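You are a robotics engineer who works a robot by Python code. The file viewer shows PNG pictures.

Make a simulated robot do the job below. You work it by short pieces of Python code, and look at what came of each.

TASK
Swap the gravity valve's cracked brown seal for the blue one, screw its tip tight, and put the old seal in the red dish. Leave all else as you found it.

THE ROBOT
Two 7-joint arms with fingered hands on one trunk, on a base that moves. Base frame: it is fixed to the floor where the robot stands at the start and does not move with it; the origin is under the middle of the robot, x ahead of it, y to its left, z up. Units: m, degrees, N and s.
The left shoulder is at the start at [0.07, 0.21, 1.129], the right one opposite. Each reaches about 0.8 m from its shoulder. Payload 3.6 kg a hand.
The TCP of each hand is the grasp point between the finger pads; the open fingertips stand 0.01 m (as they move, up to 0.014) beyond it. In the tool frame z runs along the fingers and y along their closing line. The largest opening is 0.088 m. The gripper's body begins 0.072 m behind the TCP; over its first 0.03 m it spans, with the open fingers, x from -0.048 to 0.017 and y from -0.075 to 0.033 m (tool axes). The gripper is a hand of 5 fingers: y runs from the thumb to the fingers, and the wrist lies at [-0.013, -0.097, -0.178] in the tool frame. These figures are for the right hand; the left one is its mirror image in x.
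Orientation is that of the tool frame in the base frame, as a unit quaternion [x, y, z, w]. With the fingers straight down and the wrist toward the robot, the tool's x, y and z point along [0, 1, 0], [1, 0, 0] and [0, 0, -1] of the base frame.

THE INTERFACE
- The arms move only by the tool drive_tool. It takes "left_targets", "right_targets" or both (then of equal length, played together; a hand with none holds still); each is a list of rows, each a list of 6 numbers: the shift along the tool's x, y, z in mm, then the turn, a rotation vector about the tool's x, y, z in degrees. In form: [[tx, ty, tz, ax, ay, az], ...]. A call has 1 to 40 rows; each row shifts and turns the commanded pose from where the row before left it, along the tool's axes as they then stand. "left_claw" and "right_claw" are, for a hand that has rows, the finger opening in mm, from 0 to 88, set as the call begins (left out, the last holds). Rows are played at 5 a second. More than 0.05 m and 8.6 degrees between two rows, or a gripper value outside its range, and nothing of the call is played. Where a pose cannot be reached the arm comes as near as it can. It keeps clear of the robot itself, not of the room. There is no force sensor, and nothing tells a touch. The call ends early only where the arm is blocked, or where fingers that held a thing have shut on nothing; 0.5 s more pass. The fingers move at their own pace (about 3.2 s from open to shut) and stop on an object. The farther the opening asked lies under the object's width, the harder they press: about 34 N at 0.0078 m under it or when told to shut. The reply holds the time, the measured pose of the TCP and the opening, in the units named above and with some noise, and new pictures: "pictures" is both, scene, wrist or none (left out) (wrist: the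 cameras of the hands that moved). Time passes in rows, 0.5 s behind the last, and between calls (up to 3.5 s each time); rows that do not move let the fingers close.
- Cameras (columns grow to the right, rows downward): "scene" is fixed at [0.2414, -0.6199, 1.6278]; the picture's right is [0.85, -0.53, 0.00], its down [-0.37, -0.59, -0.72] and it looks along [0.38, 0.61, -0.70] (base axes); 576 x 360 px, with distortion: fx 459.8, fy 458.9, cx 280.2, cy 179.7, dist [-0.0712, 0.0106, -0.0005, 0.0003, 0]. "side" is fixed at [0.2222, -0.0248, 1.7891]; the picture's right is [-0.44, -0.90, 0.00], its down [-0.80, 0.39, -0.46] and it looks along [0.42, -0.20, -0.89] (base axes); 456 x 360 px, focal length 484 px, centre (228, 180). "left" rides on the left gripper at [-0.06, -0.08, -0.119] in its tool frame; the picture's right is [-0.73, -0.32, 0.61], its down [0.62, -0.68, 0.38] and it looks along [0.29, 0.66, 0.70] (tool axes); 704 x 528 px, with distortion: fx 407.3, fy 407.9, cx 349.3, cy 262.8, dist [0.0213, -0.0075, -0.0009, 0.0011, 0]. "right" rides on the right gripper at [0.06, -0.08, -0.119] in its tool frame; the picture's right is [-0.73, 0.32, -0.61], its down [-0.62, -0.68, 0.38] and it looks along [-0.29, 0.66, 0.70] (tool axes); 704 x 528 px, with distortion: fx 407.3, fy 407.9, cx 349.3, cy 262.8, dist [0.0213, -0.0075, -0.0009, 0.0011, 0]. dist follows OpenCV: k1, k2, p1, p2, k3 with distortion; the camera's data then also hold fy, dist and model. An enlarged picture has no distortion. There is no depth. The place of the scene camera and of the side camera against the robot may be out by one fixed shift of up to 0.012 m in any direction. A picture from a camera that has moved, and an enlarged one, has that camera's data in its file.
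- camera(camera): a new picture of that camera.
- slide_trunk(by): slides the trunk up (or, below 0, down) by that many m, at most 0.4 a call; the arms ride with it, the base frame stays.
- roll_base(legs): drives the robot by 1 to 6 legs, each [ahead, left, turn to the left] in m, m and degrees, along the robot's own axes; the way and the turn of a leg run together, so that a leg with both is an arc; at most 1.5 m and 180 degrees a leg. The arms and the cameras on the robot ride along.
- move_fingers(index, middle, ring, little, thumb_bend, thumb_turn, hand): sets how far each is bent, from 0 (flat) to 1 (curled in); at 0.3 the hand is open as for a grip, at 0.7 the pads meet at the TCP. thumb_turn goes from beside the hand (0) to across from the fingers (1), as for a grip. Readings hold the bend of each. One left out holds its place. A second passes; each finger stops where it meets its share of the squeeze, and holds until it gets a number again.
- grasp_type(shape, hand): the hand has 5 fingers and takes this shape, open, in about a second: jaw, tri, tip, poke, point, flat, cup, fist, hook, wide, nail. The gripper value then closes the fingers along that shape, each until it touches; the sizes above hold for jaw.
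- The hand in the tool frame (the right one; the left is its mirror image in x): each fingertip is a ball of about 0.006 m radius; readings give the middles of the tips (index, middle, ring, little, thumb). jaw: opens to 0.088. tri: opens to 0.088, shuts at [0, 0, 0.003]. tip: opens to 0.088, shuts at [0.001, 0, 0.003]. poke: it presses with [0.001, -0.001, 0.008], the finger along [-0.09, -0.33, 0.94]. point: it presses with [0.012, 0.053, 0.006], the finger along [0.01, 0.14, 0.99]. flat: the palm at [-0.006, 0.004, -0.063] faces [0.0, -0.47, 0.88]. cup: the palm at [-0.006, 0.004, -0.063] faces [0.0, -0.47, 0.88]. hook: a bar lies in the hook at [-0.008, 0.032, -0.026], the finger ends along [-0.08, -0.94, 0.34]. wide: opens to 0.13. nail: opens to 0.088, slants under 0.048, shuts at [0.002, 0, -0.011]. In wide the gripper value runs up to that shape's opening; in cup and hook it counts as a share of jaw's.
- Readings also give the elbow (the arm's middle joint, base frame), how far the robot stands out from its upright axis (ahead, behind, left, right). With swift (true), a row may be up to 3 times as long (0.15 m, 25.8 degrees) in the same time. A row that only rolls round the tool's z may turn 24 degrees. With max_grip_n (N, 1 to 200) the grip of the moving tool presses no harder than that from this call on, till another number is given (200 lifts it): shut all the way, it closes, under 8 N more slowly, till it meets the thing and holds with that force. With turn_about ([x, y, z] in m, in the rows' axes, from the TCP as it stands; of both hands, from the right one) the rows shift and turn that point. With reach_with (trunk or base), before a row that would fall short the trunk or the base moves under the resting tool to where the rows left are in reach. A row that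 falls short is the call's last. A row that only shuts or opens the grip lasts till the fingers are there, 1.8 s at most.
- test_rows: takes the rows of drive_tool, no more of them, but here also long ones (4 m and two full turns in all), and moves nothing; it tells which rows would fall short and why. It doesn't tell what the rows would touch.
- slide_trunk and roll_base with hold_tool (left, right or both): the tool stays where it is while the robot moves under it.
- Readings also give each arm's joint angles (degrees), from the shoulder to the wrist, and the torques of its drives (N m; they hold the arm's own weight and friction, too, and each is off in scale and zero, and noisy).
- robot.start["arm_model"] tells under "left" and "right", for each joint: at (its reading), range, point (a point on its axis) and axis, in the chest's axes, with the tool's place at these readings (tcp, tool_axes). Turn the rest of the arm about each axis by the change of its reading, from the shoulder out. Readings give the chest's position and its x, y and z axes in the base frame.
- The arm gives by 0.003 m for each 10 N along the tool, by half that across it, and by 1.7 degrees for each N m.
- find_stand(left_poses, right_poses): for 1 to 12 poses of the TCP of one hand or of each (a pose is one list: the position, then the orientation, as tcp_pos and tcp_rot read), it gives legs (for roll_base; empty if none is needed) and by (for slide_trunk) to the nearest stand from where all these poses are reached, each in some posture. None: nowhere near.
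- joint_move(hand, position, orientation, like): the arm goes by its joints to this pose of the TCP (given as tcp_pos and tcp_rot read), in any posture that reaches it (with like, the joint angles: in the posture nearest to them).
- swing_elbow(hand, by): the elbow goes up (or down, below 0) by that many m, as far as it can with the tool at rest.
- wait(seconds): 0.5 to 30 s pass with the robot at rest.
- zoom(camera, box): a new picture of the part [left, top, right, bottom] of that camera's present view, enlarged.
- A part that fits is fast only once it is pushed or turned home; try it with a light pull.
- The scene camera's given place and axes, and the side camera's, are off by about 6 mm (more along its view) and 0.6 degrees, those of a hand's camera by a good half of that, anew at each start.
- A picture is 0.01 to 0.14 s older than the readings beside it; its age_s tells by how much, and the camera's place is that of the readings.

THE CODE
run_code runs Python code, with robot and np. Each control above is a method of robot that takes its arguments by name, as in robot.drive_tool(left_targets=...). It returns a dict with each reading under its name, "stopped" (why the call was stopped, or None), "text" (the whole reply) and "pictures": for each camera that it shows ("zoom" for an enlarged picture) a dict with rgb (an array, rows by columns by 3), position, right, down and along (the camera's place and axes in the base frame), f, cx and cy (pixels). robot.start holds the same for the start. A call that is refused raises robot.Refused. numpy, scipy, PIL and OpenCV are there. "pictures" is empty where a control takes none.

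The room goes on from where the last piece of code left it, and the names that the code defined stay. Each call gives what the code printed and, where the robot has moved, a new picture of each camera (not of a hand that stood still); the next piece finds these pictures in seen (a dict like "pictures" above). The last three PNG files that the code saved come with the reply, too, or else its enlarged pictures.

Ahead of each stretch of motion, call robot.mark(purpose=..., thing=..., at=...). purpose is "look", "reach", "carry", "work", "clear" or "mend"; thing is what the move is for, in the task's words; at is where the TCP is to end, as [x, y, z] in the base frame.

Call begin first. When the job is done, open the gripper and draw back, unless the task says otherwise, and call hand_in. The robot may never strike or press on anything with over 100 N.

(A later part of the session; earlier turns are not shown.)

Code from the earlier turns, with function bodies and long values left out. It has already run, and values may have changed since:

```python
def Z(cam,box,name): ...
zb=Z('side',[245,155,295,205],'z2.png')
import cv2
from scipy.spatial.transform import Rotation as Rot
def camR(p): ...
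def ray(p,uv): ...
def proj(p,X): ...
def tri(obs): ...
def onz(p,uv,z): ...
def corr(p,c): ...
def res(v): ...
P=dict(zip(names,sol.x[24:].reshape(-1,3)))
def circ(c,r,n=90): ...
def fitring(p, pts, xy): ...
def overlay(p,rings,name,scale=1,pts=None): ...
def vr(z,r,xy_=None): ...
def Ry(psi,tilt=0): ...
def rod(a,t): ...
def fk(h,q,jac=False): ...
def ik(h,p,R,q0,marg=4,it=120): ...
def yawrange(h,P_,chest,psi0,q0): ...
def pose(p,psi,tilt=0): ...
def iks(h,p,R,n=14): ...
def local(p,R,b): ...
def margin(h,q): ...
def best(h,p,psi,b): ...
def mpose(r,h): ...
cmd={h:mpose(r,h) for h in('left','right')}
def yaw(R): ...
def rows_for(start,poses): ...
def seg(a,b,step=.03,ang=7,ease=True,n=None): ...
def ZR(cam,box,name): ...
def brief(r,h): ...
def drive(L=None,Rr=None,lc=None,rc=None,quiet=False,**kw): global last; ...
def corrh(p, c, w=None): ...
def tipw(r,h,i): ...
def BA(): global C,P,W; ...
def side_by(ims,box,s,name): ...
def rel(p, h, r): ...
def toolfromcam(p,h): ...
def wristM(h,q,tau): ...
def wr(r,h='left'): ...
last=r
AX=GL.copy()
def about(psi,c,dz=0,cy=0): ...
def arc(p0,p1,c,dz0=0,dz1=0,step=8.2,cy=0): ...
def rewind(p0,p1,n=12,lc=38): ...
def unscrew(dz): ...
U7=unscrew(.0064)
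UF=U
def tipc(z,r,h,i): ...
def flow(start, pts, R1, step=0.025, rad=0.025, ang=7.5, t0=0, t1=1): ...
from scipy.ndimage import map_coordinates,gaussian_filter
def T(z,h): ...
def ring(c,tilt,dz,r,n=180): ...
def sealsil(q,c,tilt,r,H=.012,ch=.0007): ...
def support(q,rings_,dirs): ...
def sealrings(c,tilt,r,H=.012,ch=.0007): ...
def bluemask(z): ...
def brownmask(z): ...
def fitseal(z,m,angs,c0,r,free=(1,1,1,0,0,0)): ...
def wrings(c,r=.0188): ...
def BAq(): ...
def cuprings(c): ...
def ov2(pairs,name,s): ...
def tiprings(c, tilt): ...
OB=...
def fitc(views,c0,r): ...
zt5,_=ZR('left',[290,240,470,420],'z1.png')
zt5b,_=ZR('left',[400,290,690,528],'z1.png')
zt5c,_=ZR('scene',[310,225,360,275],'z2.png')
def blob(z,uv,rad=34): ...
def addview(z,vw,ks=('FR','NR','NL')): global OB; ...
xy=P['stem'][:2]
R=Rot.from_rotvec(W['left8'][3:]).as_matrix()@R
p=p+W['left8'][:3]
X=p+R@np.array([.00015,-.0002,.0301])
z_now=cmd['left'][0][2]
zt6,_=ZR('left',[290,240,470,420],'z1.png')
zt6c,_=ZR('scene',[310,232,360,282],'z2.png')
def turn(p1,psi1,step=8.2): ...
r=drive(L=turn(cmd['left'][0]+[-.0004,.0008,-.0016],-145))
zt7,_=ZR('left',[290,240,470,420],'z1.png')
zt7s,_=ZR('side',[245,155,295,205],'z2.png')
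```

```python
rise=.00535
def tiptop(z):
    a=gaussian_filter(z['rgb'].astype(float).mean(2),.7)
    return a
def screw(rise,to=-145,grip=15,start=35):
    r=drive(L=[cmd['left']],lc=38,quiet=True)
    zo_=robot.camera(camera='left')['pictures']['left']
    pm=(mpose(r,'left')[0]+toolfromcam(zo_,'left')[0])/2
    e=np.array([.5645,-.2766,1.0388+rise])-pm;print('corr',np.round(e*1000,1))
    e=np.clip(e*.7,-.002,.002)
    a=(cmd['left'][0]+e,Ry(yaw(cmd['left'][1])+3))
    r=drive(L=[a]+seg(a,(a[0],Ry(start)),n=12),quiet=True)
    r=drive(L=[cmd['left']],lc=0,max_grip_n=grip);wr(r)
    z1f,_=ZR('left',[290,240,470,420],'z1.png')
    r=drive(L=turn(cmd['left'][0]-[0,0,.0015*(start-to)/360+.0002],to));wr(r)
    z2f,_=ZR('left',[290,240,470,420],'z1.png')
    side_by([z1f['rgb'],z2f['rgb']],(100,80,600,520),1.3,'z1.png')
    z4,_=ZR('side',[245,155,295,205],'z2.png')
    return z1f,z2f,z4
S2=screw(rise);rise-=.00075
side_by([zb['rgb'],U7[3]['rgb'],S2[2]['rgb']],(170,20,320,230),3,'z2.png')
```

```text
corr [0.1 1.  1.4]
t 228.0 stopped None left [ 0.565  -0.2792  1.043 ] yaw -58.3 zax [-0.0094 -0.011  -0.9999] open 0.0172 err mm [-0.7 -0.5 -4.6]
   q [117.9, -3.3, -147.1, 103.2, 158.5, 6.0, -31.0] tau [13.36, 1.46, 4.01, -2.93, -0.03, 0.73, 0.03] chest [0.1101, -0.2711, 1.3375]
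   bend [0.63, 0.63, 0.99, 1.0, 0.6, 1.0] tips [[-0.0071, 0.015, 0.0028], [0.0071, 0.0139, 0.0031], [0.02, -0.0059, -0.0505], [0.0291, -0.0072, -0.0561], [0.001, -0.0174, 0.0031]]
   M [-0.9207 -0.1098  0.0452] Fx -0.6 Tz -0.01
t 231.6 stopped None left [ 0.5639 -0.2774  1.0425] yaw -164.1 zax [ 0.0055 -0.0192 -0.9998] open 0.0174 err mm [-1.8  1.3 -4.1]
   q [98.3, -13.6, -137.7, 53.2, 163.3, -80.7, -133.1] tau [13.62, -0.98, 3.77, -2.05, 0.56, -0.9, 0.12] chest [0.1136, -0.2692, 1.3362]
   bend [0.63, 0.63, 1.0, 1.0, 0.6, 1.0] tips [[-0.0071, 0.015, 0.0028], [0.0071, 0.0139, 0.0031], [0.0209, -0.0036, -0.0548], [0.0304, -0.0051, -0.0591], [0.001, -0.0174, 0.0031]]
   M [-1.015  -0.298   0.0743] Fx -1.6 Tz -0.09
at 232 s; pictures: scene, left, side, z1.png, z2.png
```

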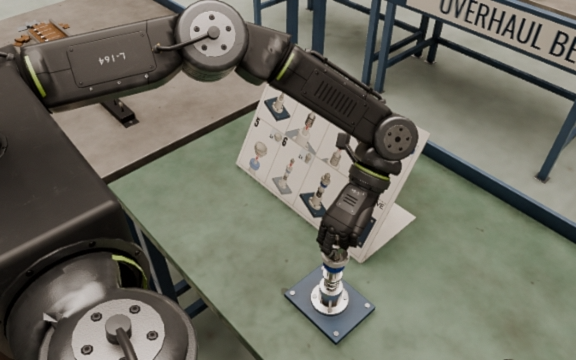

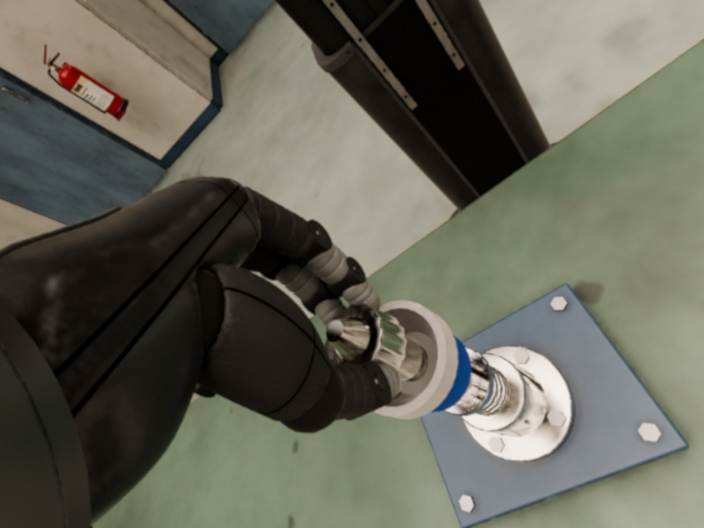

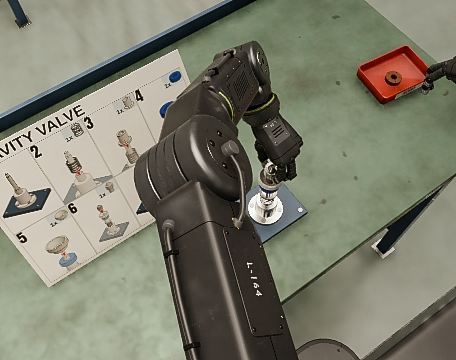

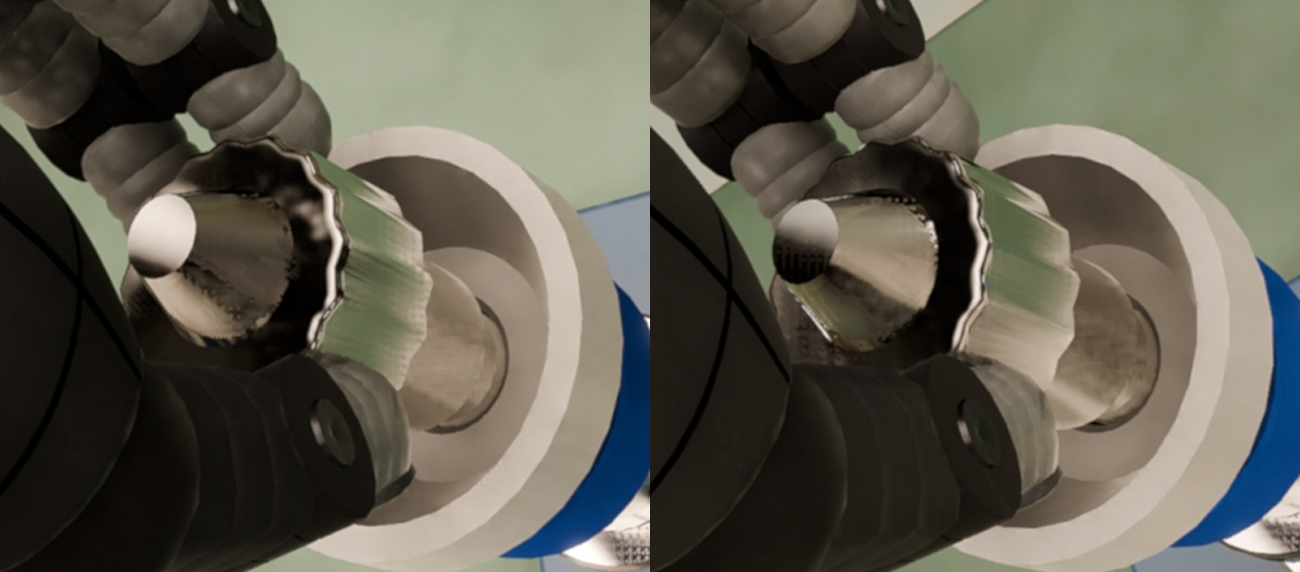

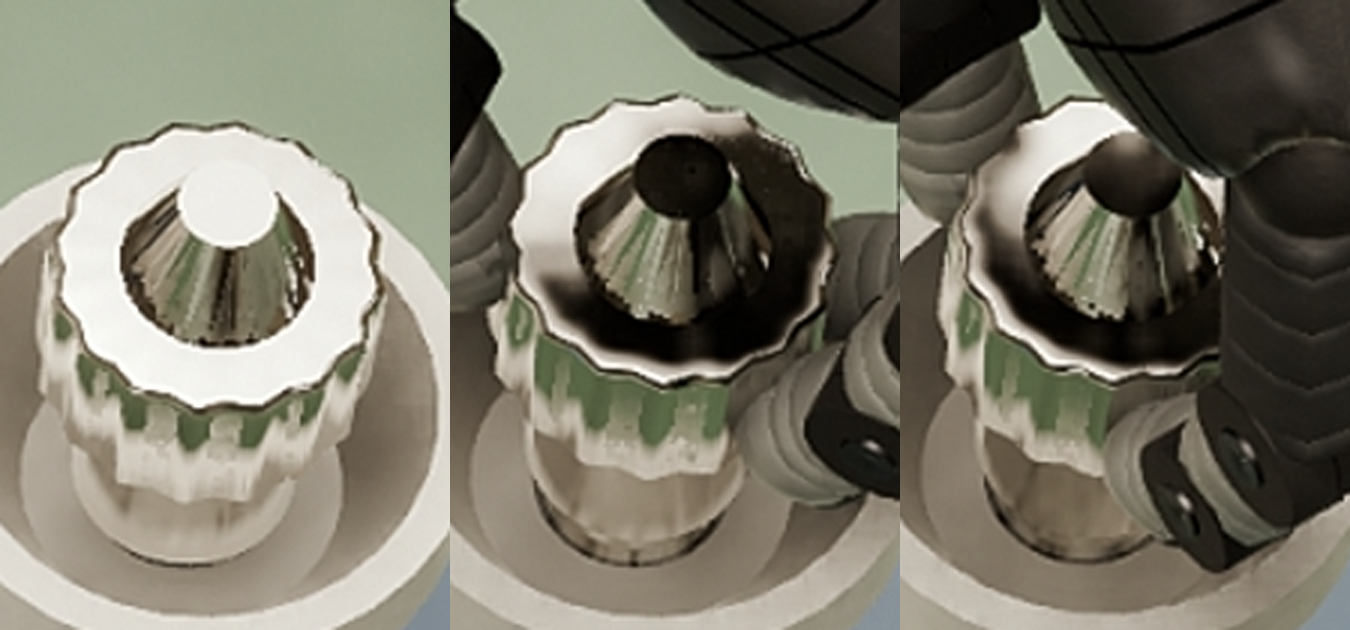

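```python
print(last['text'])
rise=.00491
cmd['left']=mpose(last,'left')
tgt=np.array([.5645,-.2768,1.0388+rise])
a=(tgt,Ry(-157))
for name,ps_ in (('slow',[a]+seg(a,(tgt,Ry(35)),n=24,ease=False)),('fast',[a]+seg(a,(tgt,Ry(35)),n=13))):
    print(name,robot.test_rows(left_targets=rows_for(cmd['left'],ps_))['text'])
```

```text
time: 231.6
left_tcp_pos: [0.5639, -0.2774, 1.0425]
left_tcp_rot: [0.798, -0.602, 0.008, 0.006]
left_opening: 0.0174
left_shape: tri
left_bend: [0.63, 0.63, 1.0, 1.0, 0.6, 1.0]
left_fingertips: [[-0.0071, 0.015, 0.0028], [0.0071, 0.0139, 0.0031], [0.0209, -0.0036, -0.0548], [0.0304, -0.0051, -0.0591], [0.001, -0.0174, 0.0031]]
left_joint angles: [98.3, -13.6, -137.7, 53.2, 163.3, -80.7, -133.1]
left_joint torques: [13.62, -0.98, 3.77, -2.05, 0.56, -0.9, 0.12]
left_elbow: [0.4505, -0.1001, 1.3595]
left hand out of reach, approached as far as the arm can: row 15 (row 15: joint 5, 6 at its end (1 is at the shoulder); short by 0.002 m and 6.0 degrees)
right_tcp_pos: [0.5309, -0.599, 1.1009]
right_tcp_rot: [0.61, 0.793, 0.002, -0.001]
right_opening: 0.0624
right_shape: tri
right_bend: [0.42, 0.42, 0.95, 0.96, 0.41, 0.99]
right_fingertips: [[0.0073, 0.0366, 0.0031], [-0.0084, 0.0363, 0.0034], [-0.021, -0.006, -0.0455], [-0.0295, -0.0077, -0.0518], [0.0004, -0.0385, 0.003]]
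right_joint angles: [78.4, 107.7, -93.2, 133.7, 65.1, -43.2, 29.2]
right_joint torques: [1.8, 2.62, 5.22, 0.95, -0.07, 0.56, 0.0]
right_elbow: [0.185, -0.7715, 1.3485]
left joints allow a turn about the tool's z of: [0.0, -100.0]
trunk travel left (down, up): [-0.874, 0.066]
robot x, y, heading: [0.1066, -0.2653, 8.2]
stands out: [0.609, 0.267, 0.272, 0.577]
chest position: [0.1136, -0.2692, 1.3362]
chest axes: [[0.9897, 0.1429, -0.003], [-0.1429, 0.9897, 0.002], [0.0033, -0.0016, 1.0]]
slow left hand would fall short: row 3, 4, 5, 6, 7, 8, 9, 10, 11, 12, 13, 14, 15, 16, 17, 18, 19, 20, 21, 22, 23, 24, 25 (row 3: joint 5, 6 at its end (1 is at the shoulder); short by 0.002 m and 7.0 degrees; another posture of the arm reaches the last pose; with reach_with the robot looks for a place from which the rows are in reach)
left fingertips at the last pose, as now bent (base frame): [[0.579, -0.275, 1.041], [0.571, -0.263, 1.041], [0.548, -0.262, 1.099], [0.541, -0.255, 1.104], [0.549, -0.287, 1.041]]
fast left hand would fall short: row 3, 4, 5, 6, 7, 8, 9, 10, 11, 12, 13, 14 (row 3: joint 5, 6 at its end (1 is at the shoulder); short by 0.002 m and 9.0 degrees; another posture of the arm reaches the last pose; with reach_with the robot looks for a place from which the rows are in reach)
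left fingertips at the last pose, as now bent (base frame): [[0.579, -0.275, 1.041], [0.571, -0.263, 1.041], [0.548, -0.262, 1.099], [0.541, -0.255, 1.104], [0.549, -0.287, 1.041]]
at 232 s; pictures: scene, side
```

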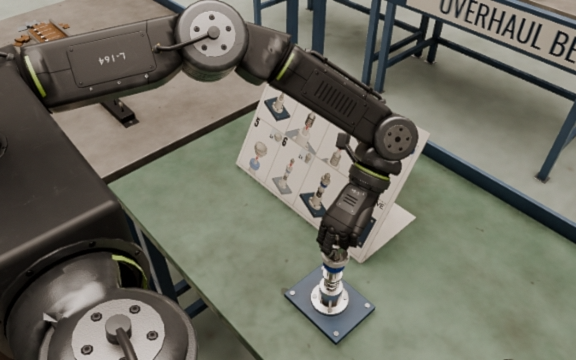

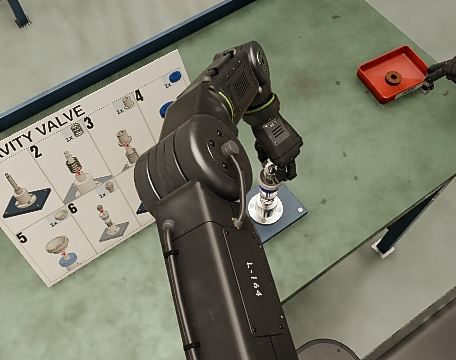

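```python
def spin(p,psi0,psi1,n,ease=True):
    t=np.arange(1,n+1)/n
    if ease:t=.3*t+.7*(3*t*t-2*t**3)
    return [(p,Ry(psi0+(psi1-psi0)*s)) for s in t]
for name,ps_ in (('slow',[a]+spin(tgt,-157,35,24,False)),('mid',[a]+spin(tgt,-157,35,17)),('fast',[a]+spin(tgt,-157,35,13))):
    print(name,robot.test_rows(left_targets=rows_for(cmd['left'],ps_))['text'].splitlines()[0])
```

```text
slow left hand would fall short: row 14, 15, 16, 17, 18, 19, 20, 21, 22, 23, 24, 25 (row 14: joint 3, 5 at its end (1 is at the shoulder); short by 0.001 m and 6.0 degrees; another posture of the arm reaches the last pose; with reach_with the robot looks for a place from which the rows are in reach)
mid left hand would fall short: row 10, 11, 12, 13, 14, 15, 16, 17, 18 (row 10: joint 3, 5 at its end (1 is at the shoulder); short by 0.002 m and 5.0 degrees; another posture of the arm reaches the last pose; with reach_with the robot looks for a place from which the rows are in reach)
fast left hand would fall short: row 8, 9, 10, 11, 12, 13, 14 (row 8: joint 3, 5 at its end (1 is at the shoulder); short by 0.002 m and 7.0 degrees; another posture of the arm reaches the last pose; with reach_with the robot looks for a place from which the rows are in reach)
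at 232 s; pictures: scene, side
```

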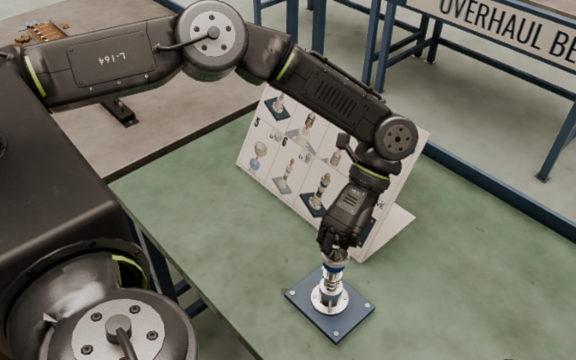

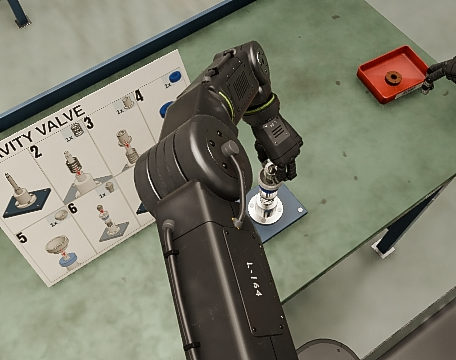

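```python
_drive=drive
def drive(*a_,**k):
    r=_drive(*a_,**k)
    bad=[l for l in r['text'].splitlines() if 'short' in l or 'out of reach' in l]
    if bad or r['stopped']:
        for h in('left','right'):cmd[h]=mpose(r,h)
        raise RuntimeError(str(bad)+str(r['stopped']))
    return r
def ok(ps_):
    t=robot.test_rows(left_targets=rows_for(cmd['left'],ps_))['text'].splitlines()[0]
    if 'every row' not in t:print(t)
    return 'every row' in t
robot.mark(purpose='mend',thing="gravity valve's tip",at=tgt.tolist())
r=drive(L=[cmd['left']],lc=40);cmd['left']=mpose(r,'left')
r=drive(L=[(tgt,Ry(-158))]+spin(tgt,-158,-115,5))
print(r['left_elbow'])
r=robot.swing_elbow(hand='left',by=float(1.305-r['left_elbow'][2]));last=r;brief(r,'left');print(r['left_elbow'])
for n in(11,15,19):print(n,ok(spin(tgt,-115,35,n,n<19)))
```

```text
t 233.3 stopped None left [ 0.5628 -0.2777  1.0437] yaw -164.1 zax [ 0.0052 -0.0164 -0.9999] open 0.0399 err mm [-1.1 -0.3  1.2]
   q [98.2, -13.6, -137.6, 53.2, 163.2, -80.7, -133.0] tau [14.02, 0.55, 3.62, -2.76, 0.29, -0.36, 0.03] chest [0.111, -0.2698, 1.3365]
   bend [0.52, 0.52, 0.96, 0.97, 0.52, 1.0] tips [[-0.0069, 0.0256, 0.0027], [0.0073, 0.0269, 0.0023], [0.0207, -0.0059, -0.0474], [0.0297, -0.0068, -0.0527], [0.0001, -0.0268, 0.0017]]
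t 235.0 stopped None left [ 0.5641 -0.2779  1.0433] yaw -115.1 zax [ 0.0004  0.002  -1.    ] open 0.04 err mm [-0.4 -1.1 -0.4]
   q [94.5, 8.2, -119.3, 78.0, 143.3, -49.3, -81.7] tau [13.59, 0.51, 6.06, -1.33, 0.29, 0.08, 0.08] chest [0.1113, -0.2699, 1.3386]
   bend [0.52, 0.52, 0.95, 0.96, 0.52, 1.0] tips [[-0.0069, 0.0256, 0.0027], [0.0073, 0.0269, 0.0023], [0.0207, -0.0059, -0.0474], [0.0297, -0.0068, -0.0527], [0.0001, -0.0268, 0.0017]]
[0.4505, 0.0121, 1.3459]
t 235.9 stopped None left [ 0.5631 -0.2776  1.044 ] yaw -115.2 zax [-0.0004 -0.002  -1.    ] open 0.04 err mm [-1.4 -0.8  0.3]
   q [85.6, 11.8, -105.7, 77.9, 126.3, -56.4, -73.2] tau [13.59, -0.4, 6.44, -0.28, 0.29, 0.01, 0.08] chest [0.1114, -0.2687, 1.3396]
   bend [0.52, 0.52, 0.95, 0.96, 0.52, 1.0] tips [[-0.0069, 0.0256, 0.0027], [0.0073, 0.0269, 0.0023], [0.0207, -0.0059, -0.0474], [0.0297, -0.0068, -0.0527], [0.0001, -0.0268, 0.0017]]
[0.4448, 0.0285, 1.3084]
11 True
15 True
19 True
at 236 s; pictures: scene, left, side
```

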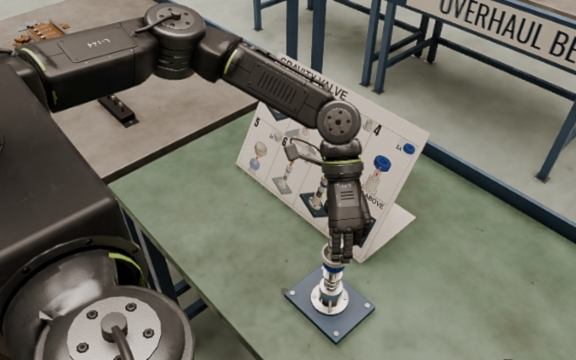

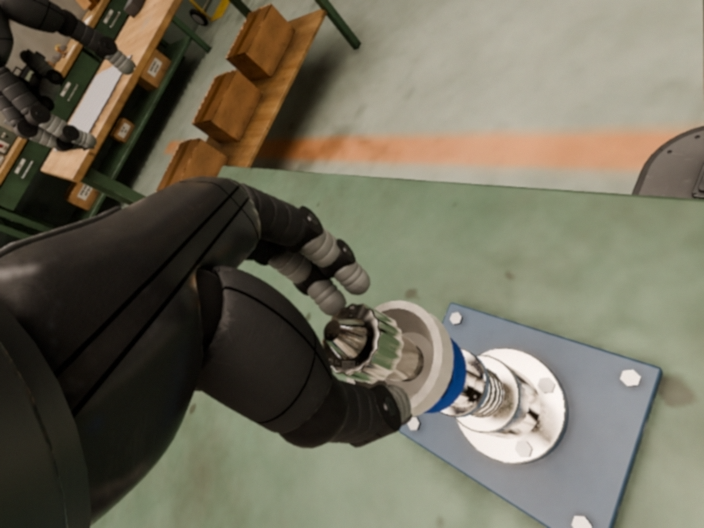

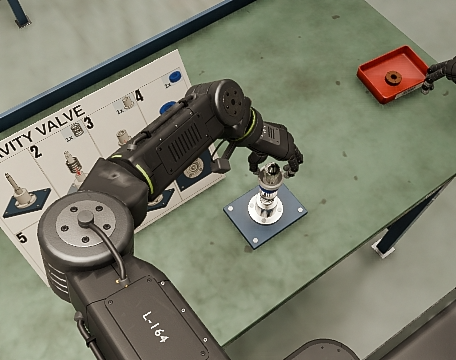

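```python
robot.mark(purpose='work',thing="gravity valve's tip",at=[.565,-.277,1.038])
def stroke(to=-135,grip=15):
    global rise
    start=yaw(cmd['left'][1])
    r=drive(L=[cmd['left']],lc=0,max_grip_n=grip);wr(r)
    z1f,_=ZR('left',[290,240,470,420],'z1.png')
    dz=.0015*(start-to)/360
    r=drive(L=turn(cmd['left'][0]-[0,0,dz],to));wr(r);rise-=dz
    z2f,_=ZR('left',[290,240,470,420],'z1.png')
    side_by([z1f['rgb'],z2f['rgb']],(100,80,600,520),1.3,'z1.png')
    z4,_=ZR('side',[245,155,295,205],'z2.png');print('rise',rise)
    return z1f,z2f,z4
def windback(start=35):
    r=drive(L=[cmd['left']],lc=38,quiet=True)
    zo_=robot.camera(camera='left')['pictures']['left']
    pm=(mpose(r,'left')[0]+toolfromcam(zo_,'left')[0])/2
    e=np.array([.5642,-.2766,1.0386+rise])-pm;print('corr',np.round(e*1000,1))
    p=cmd['left'][0]+np.clip(e*.6,-.002,.002);y0=yaw(cmd['left'][1])+4
    for n,ea in((12,True),(16,True),(21,False)):
        ps_=[(p,Ry(y0))]+spin(p,y0,start,n,ea)
        if ok(ps_):return drive(L=ps_,quiet=True)
    raise RuntimeError('no wind-back')
p=tgt+[.0005,.0006,0]
r=drive(L=[(p,Ry(-111))]+spin(p,-111,35,11),quiet=True)
S3=stroke();windback();S4=stroke()
side_by([zb['rgb'],S3[2]['rgb'],S4[2]['rgb']],(170,20,320,230),3,'z2.png')
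```

```text
t 241.2 stopped None left [ 0.5627 -0.2759  1.0431] yaw 35.0 zax [ 0.0035 -0.0018 -1.    ] open 0.0197 err mm [-2.3  0.3 -0.6]
   q [101.5, -8.2, -122.0, 97.3, 69.0, -80.8, 137.8] tau [12.03, 1.76, 4.89, -1.26, -0.38, -0.35, 0.03] chest [0.1109, -0.2706, 1.3369]
   bend [0.61, 0.62, 0.99, 1.0, 0.6, 1.0] tips [[-0.006, 0.0154, 0.0034], [0.0082, 0.0151, 0.0026], [0.0209, -0.0056, -0.0509], [0.03, -0.0063, -0.0564], [-0.0004, -0.0176, 0.0021]]
   M [-0.5211 -0.0609  0.0083] Fx -0.3 Tz -0.02
t 246.4 stopped None left [ 0.566  -0.2777  1.0429] yaw -135.0 zax [ 0.0048 -0.0041 -1.    ] open 0.0186 err mm [ 1.  -1.5 -0.1]
   q [82.8, 5.8, -101.6, 66.9, 126.5, -73.1, -92.0] tau [14.23, 1.02, 4.64, 0.18, 0.2, -1.25, 0.24] chest [0.1128, -0.271, 1.3379]
   bend [0.62, 0.62, 1.0, 1.0, 0.6, 1.0] tips [[-0.008, 0.0154, 0.0025], [0.0075, 0.0142, 0.0027], [0.0205, -0.0039, -0.0556], [0.032, -0.0046, -0.0582], [0.0006, -0.0164, 0.0022]]
   M [-0.1798 -1.1383  0.5573] Fx -6.3 Tz -0.05
rise 0.004201666666666667
corr [-0.1 -0.4  0. ]
t 253.9 stopped None left [ 0.564  -0.2765  1.0428] yaw 34.8 zax [ 0.0071 -0.0037 -1.    ] open 0.0203 err mm [-1.  -0.  -0.2]
   q [101.2, -8.1, -121.8, 97.3, 68.6, -81.0, 137.9] tau [12.47, 1.67, 5.15, -1.37, -0.54, -0.37, 0.02] chest [0.1113, -0.2704, 1.3383]
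   bend [0.61, 0.63, 0.99, 1.0, 0.6, 1.0] tips [[-0.007, 0.0158, 0.0026], [0.0085, 0.0153, 0.0029], [0.0212, -0.0061, -0.0516], [0.0299, -0.0059, -0.0566], [0.0, -0.0171, 0.0017]]
   M [-0.6432 -0.1397  0.0803] Fx -0.8 Tz 0.01
t 258.9 stopped None left [ 0.5641 -0.2775  1.0429] yaw -134.8 zax [-0.0023 -0.0055 -1.    ] open 0.018 err mm [-0.9 -1.   0.6]
   q [83.0, 5.8, -101.8, 67.2, 126.8, -72.8, -91.6] tau [13.53, -1.07, 5.26, 0.59, 0.61, -1.02, 0.19] chest [0.1126, -0.2693, 1.3376]
   bend [0.62, 0.63, 1.0, 1.0, 0.61, 1.0] tips [[-0.0079, 0.0149, 0.0031], [0.008, 0.0142, 0.0027], [0.0213, -0.0042, -0.0553], [0.0317, -0.0035, -0.059], [-0.0004, -0.0168, 0.0029]]
   M [-0.6081 -0.9157  0.4521] Fx -5.1 Tz -0.04
rise 0.0034933333333333335
at 259 s; pictures: scene, left, side, z1.png, z2.png
```

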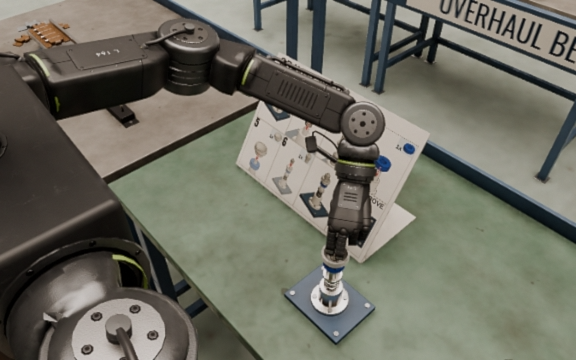

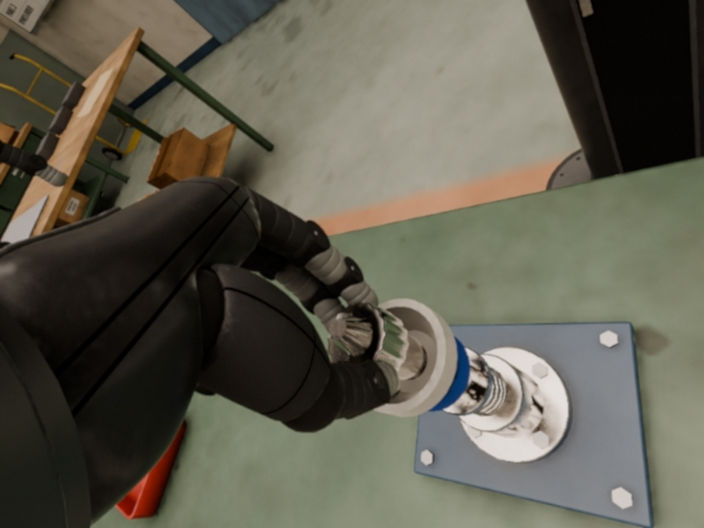

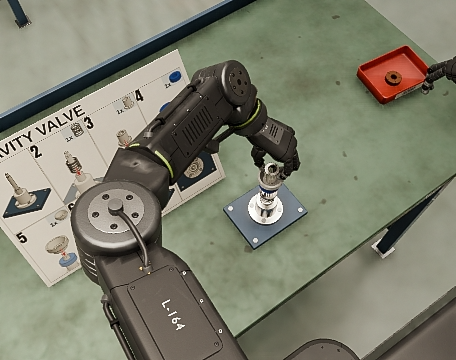

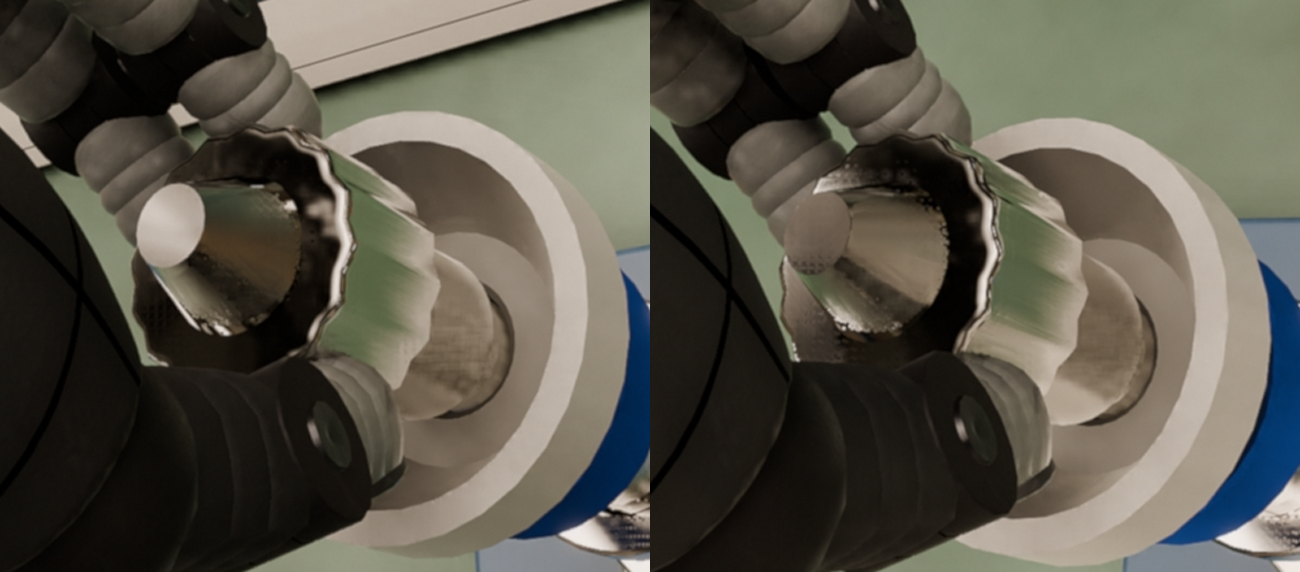

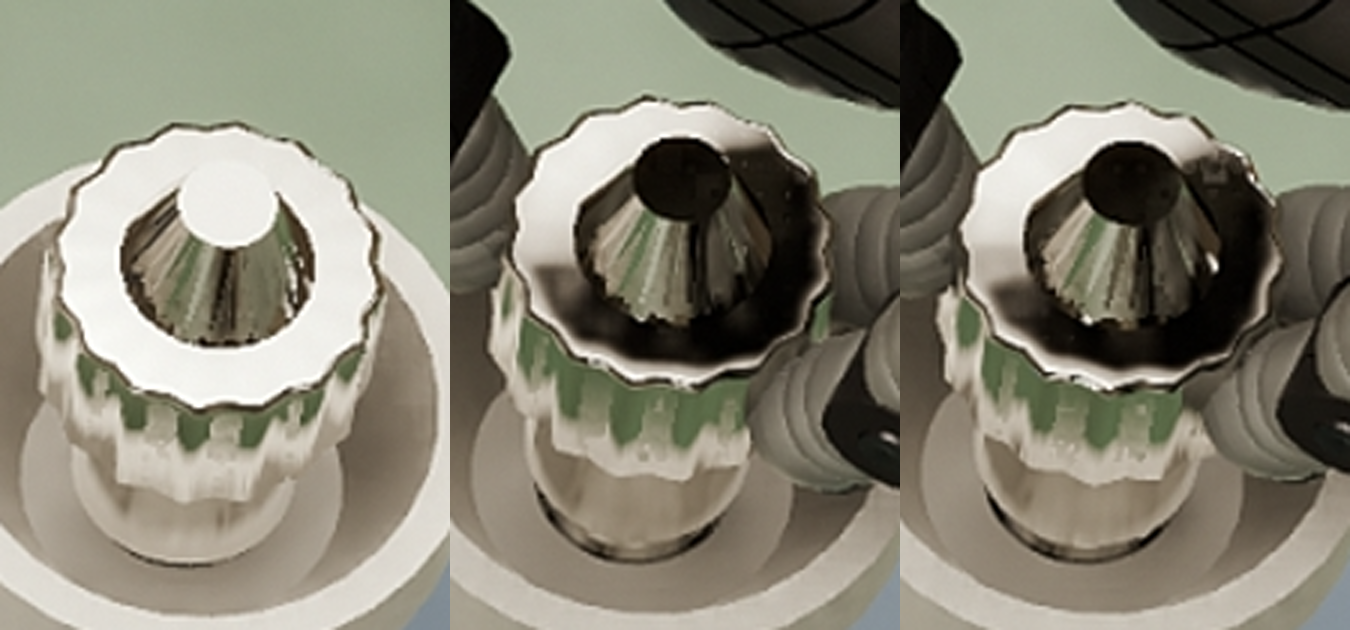

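```python
TG=np.array([.5649,-.2773,1.0380])
def windback(start=35):
    r=drive(L=[cmd['left']],lc=38,quiet=True)
    zo_=robot.camera(camera='left')['pictures']['left']
    pm=(mpose(r,'left')[0]+toolfromcam(zo_,'left')[0])/2
    e=TG+[0,0,rise]-pm;print('corr',np.round(e*1000,1))
    p=cmd['left'][0]+np.clip(e*.6,-.002,.002);y0=yaw(cmd['left'][1])+4
    for n,ea in((12,True),(16,True),(21,False)):
        n=max(3,int(np.ceil(n*(start-y0)/166)))
        ps_=[(p,Ry(y0))]+spin(p,y0,start,n,ea)
        if ok(ps_):return drive(L=ps_,quiet=True)
    raise RuntimeError('no wind-back')
SS=[]
for k in range(4):
    windback();SS.append(stroke())
    if abs(last['left_fingertips'][4][0])>.004:break
side_by([zb['rgb']]+[s[2]['rgb'] for s in SS[-2:]],(170,20,320,230),3,'z2.png')
```

```text
corr [ 1.6 -0.9 -1.7]
t 266.5 stopped None left [ 0.5663 -0.2767  1.0428] yaw 34.8 zax [ 0.0035 -0.0019 -1.    ] open 0.018 err mm [0.4 0.3 1.5]
   q [100.9, -8.3, -121.9, 96.9, 68.6, -81.0, 137.6] tau [12.16, 1.14, 5.1, -1.74, -0.51, -0.38, 0.03] chest [0.1109, -0.2691, 1.3385]
   bend [0.62, 0.62, 0.99, 1.0, 0.61, 1.0] tips [[-0.0081, 0.0154, 0.0037], [0.0082, 0.0151, 0.0035], [0.021, -0.0061, -0.0504], [0.0295, -0.0065, -0.0563], [0.0003, -0.018, 0.0026]]
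   M [-0.632  -0.1207  0.0534] Fx -0.7 Tz -0.01
t 271.6 stopped None left [ 0.5646 -0.2768  1.0417] yaw -134.7 zax [-0.0034 -0.0029 -1.    ] open 0.0182 err mm [-1.3  0.2  1.1]
   q [82.0, 5.6, -100.8, 66.4, 125.6, -73.7, -91.5] tau [14.17, -0.94, 6.31, -0.31, 0.44, -0.4, 0.04] chest [0.1116, -0.2704, 1.34]
   bend [0.61, 0.62, 1.0, 1.0, 0.6, 1.0] tips [[-0.0081, 0.0154, 0.0037], [0.0082, 0.0151, 0.0035], [0.0207, -0.0044, -0.0547], [0.0313, -0.0035, -0.0589], [-0.0002, -0.0172, 0.0024]]
   M [-0.4571 -0.3341  0.2016] Fx -1.8 Tz 0.02
rise 0.002785
corr [ 0.7 -0.7 -0.7]
t 279.0 stopped None left [ 0.5644 -0.2768  1.0413] yaw 34.7 zax [ 0.  0. -1.] open 0.0194 err mm [-2.   0.6  1.2]
   q [101.1, -8.7, -122.3, 96.5, 69.1, -80.6, 137.5] tau [12.62, 2.32, 4.18, -2.04, -0.49, -0.83, 0.06] chest [0.1108, -0.2699, 1.3395]
   bend [0.62, 0.62, 0.99, 1.0, 0.6, 1.0] tips [[-0.0069, 0.0151, 0.0025], [0.0076, 0.0148, 0.0038], [0.0205, -0.0057, -0.0511], [0.0302, -0.007, -0.0562], [0.0001, -0.0172, 0.0024]]
   M [-0.9542  0.1135 -0.1606] Fx 0.6 Tz -0.10
t 284.1 stopped None left [ 0.5648 -0.2762  1.0413] yaw -134.9 zax [-0.0023 -0.0055 -1.    ] open 0.0183 err mm [-1.6  1.2  1.9]
   q [82.6, 5.4, -101.7, 66.1, 126.7, -73.3, -92.1] tau [14.32, -1.2, 6.22, -0.5, 0.31, 0.4, -0.05] chest [0.1109, -0.269, 1.339]
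   bend [0.62, 0.62, 1.0, 1.0, 0.61, 1.0] tips [[-0.0069, 0.0151, 0.0025], [0.0076, 0.0148, 0.0038], [0.0212, -0.0038, -0.0552], [0.0309, -0.0053, -0.0592], [0.0013, -0.0166, 0.0021]]
   M [-0.3237  0.3593 -0.2081] Fx 2.0 Tz -0.02
rise 0.0020766666666666668
corr [-0.7 -0.4 -1.5]
t 291.7 stopped None left [ 0.5659 -0.2776  1.0407] yaw 35.2 zax [ 0.0009  0.0018 -1.    ] open 0.0183 err mm [-0.1  0.   2.2]
   q [101.0, -8.9, -122.0, 96.3, 69.2, -81.2, 137.7] tau [12.52, 0.94, 4.96, -1.81, -0.37, -0.35, 0.05] chest [0.112, -0.2699, 1.3368]
   bend [0.62, 0.61, 0.99, 1.0, 0.61, 1.0] tips [[-0.0078, 0.0152, 0.0032], [0.0079, 0.0166, 0.0047], [0.02, -0.0053, -0.0511], [0.0298, -0.0069, -0.0567], [-0.0007, -0.0173, 0.003]]
   M [-0.5161 -0.0677 -0.0116] Fx -0.4 Tz -0.05
t 296.8 stopped None left [ 0.5661 -0.2775  1.0405] yaw -135.2 zax [ 0.0074 -0.0031 -1.    ] open 0.0182 err mm [0.1 0.1 2.7]
   q [82.0, 5.5, -100.8, 66.3, 125.4, -73.4, -91.9] tau [16.22, -1.16, 7.74, -1.1, 0.18, 0.77, -0.14] chest [0.1108, -0.2706, 1.3369]
   bend [0.62, 0.61, 1.0, 1.0, 0.6, 1.0] tips [[-0.0078, 0.0152, 0.0032], [0.0069, 0.0147, 0.0036], [0.0215, -0.0038, -0.0553], [0.0305, -0.0046, -0.0595], [-0.0002, -0.0167, 0.0023]]
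   M [-0.2038  0.705  -0.3559] Fx 3.9 Tz 0.02
rise 0.0013683333333333334
corr [-0.7  0.5 -2.7]
t 303.7 stopped None left [ 0.5646 -0.2766  1.0394] yaw 34.7 zax [ 0.0027  0.0008 -1.    ] open 0.019 err mm [-1.   0.7  3.2]
   q [100.8, -8.7, -122.2, 96.6, 68.7, -80.9, 137.8] tau [12.57, 1.56, 4.9, -1.45, -0.41, -0.49, 0.12] chest [0.1111, -0.2703, 1.3378]
   bend [0.61, 0.62, 0.99, 0.99, 0.6, 1.0] tips [[-0.007, 0.0155, 0.0042], [0.0065, 0.0147, 0.0031], [0.0206, -0.0049, -0.0516], [0.0301, -0.0053, -0.0565], [0.0003, -0.0174, 0.0016]]
   M [-0.6548 -0.0663 -0.1003] Fx -0.4 Tz -0.14
t 309.2 stopped None left [ 0.5653 -0.2778  1.0387] yaw -134.8 zax [ 0.0023  0.0055 -1.    ] open 0.0192 err mm [-0.3 -0.5  3.3]
   q [82.1, 5.2, -101.2, 66.2, 125.4, -73.4, -91.5] tau [15.56, -1.25, 6.84, 0.29, 0.72, -0.17, 0.1] chest [0.1115, -0.2698, 1.3389]
   bend [0.62, 0.62, 1.0, 1.0, 0.61, 1.0] tips [[-0.006, 0.0156, 0.0032], [0.0065, 0.0147, 0.0031], [0.0217, -0.0037, -0.0548], [0.0303, -0.0042, -0.0585], [-0.0008, -0.0173, 0.0037]]
   M [-0.7257 -0.1808  0.011 ] Fx -1.0 Tz -0.09
rise 0.00066
at 309 s; pictures: scene, left, side, z1.png, z2.png
```

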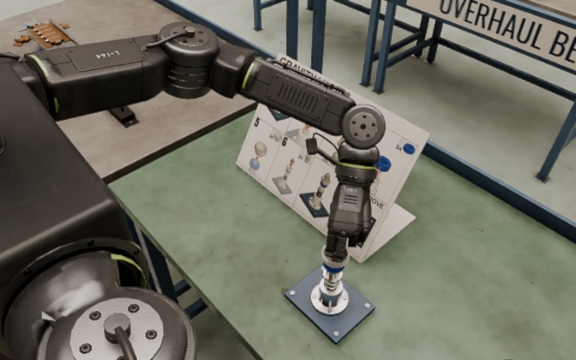

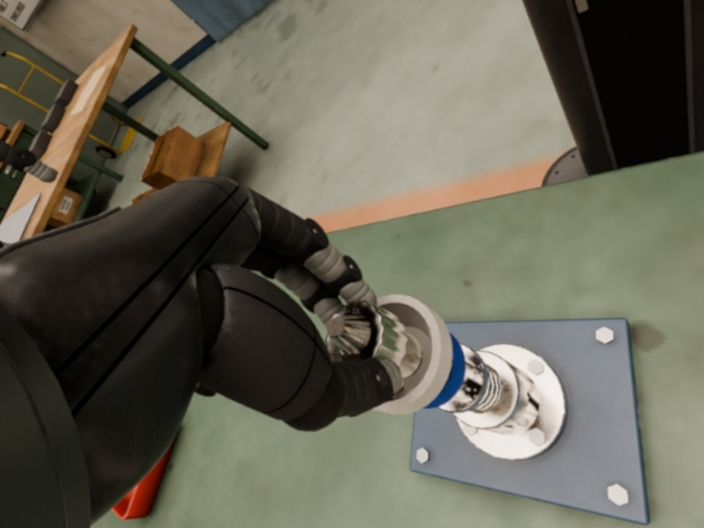

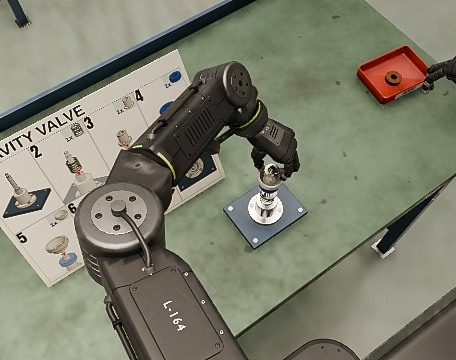

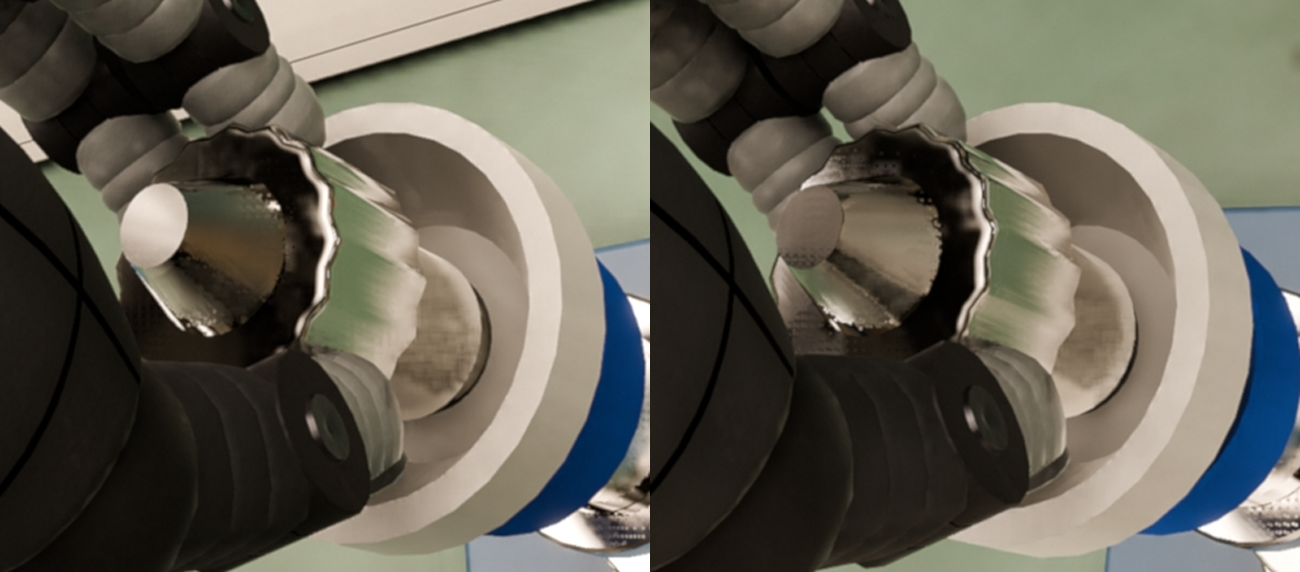

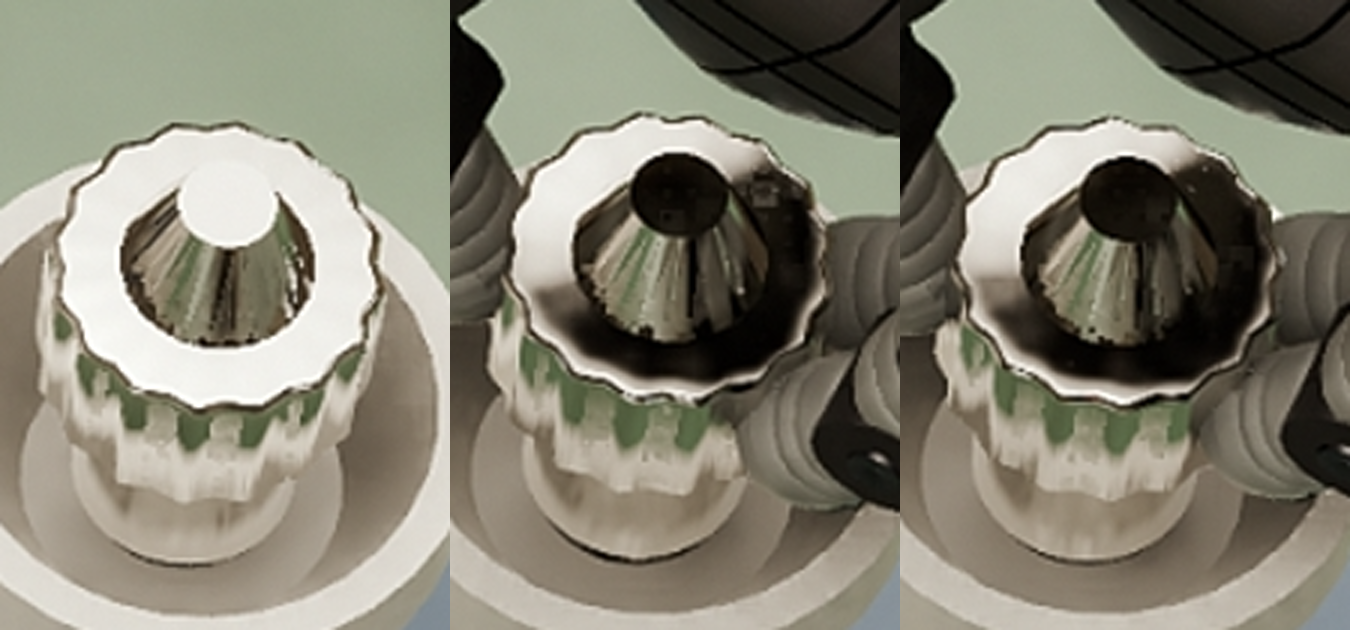

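```python
windback()
S9=stroke(to=-105,grip=18)
def look(prev):
    z2f,_=ZR('left',[290,240,470,420],'z1.png')
    side_by([prev[1]['rgb'],z2f['rgb']],(100,80,600,520),1.3,'z1.png')
    z4,_=ZR('side',[245,155,295,205],'z2.png')
    side_by([zb['rgb'],prev[2]['rgb'],z4['rgb']],(170,20,320,230),3,'z2.png')
    return None,z2f,z4
if abs(last['left_fingertips'][4][0])<.0035:
    r=drive(L=turn(cmd['left'][0]-[0,0,.0001],-135));wr(r)
S10=look(S9)
```

```text
corr [ 0.2  0.9 -2. ]
t 316.9 stopped None left [ 0.5649 -0.2765  1.0384] yaw 35.1 zax [ 0.0053 -0.0028 -1.    ] open 0.0184 err mm [-0.8  0.3  4.1]
   q [99.9, -8.4, -121.8, 96.3, 68.0, -81.4, 137.7] tau [13.26, 2.25, 4.3, -1.95, -0.56, -0.77, -0.03] chest [0.1103, -0.2706, 1.3398]
   bend [0.62, 0.62, 0.98, 1.0, 0.6, 1.0] tips [[-0.0068, 0.0148, 0.0025], [0.0084, 0.0153, 0.0026], [0.0214, -0.006, -0.0515], [0.0293, -0.0076, -0.0561], [0.0005, -0.0167, 0.0025]]
   M [-0.9476  0.1001 -0.0379] Fx 0.6 Tz 0.02
t 321.5 stopped None left [ 0.5669 -0.2776  1.0377] yaw -104.5 zax [ 0.0003  0.002  -1.    ] open 0.0177 err mm [ 1.2 -0.8  4. ]
   q [84.8, 14.9, -105.1, 83.0, 119.7, -49.3, -60.2] tau [13.0, -0.14, 5.45, 0.43, 0.09, -0.51, 0.05] chest [0.1125, -0.2702, 1.3379]
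   bend [0.61, 0.62, 1.0, 1.0, 0.61, 1.0] tips [[-0.008, 0.016, 0.0033], [0.0084, 0.0153, 0.0026], [0.0205, -0.0041, -0.0549], [0.0316, -0.0048, -0.0587], [-0.0017, -0.016, 0.0029]]
   M [ 0.1877 -0.4136  0.2491] Fx -2.3 Tz 0.03
rise 7.666666666666672e-05
t 323.3 stopped None left [ 0.5657 -0.276   1.0375] yaw -134.2 zax [ 0.0034  0.003  -1.    ] open 0.0176 err mm [0.  0.8 3.9]
   q [81.6, 5.7, -100.6, 66.4, 124.8, -73.2, -90.9] tau [14.84, -0.85, 5.6, 0.32, 0.09, -0.31, -0.13] chest [0.1122, -0.27, 1.3375]
   bend [0.61, 0.63, 1.0, 1.0, 0.62, 0.99] tips [[-0.008, 0.016, 0.0033], [0.0093, 0.0142, 0.0024], [0.0205, -0.0041, -0.0549], [0.0316, -0.0048, -0.0587], [-0.0034, -0.0156, 0.0028]]
   M [-0.1381 -0.1676  0.2891] Fx -0.9 Tz 0.20
at 323 s; pictures: scene, side, z1.png, z2.png
```

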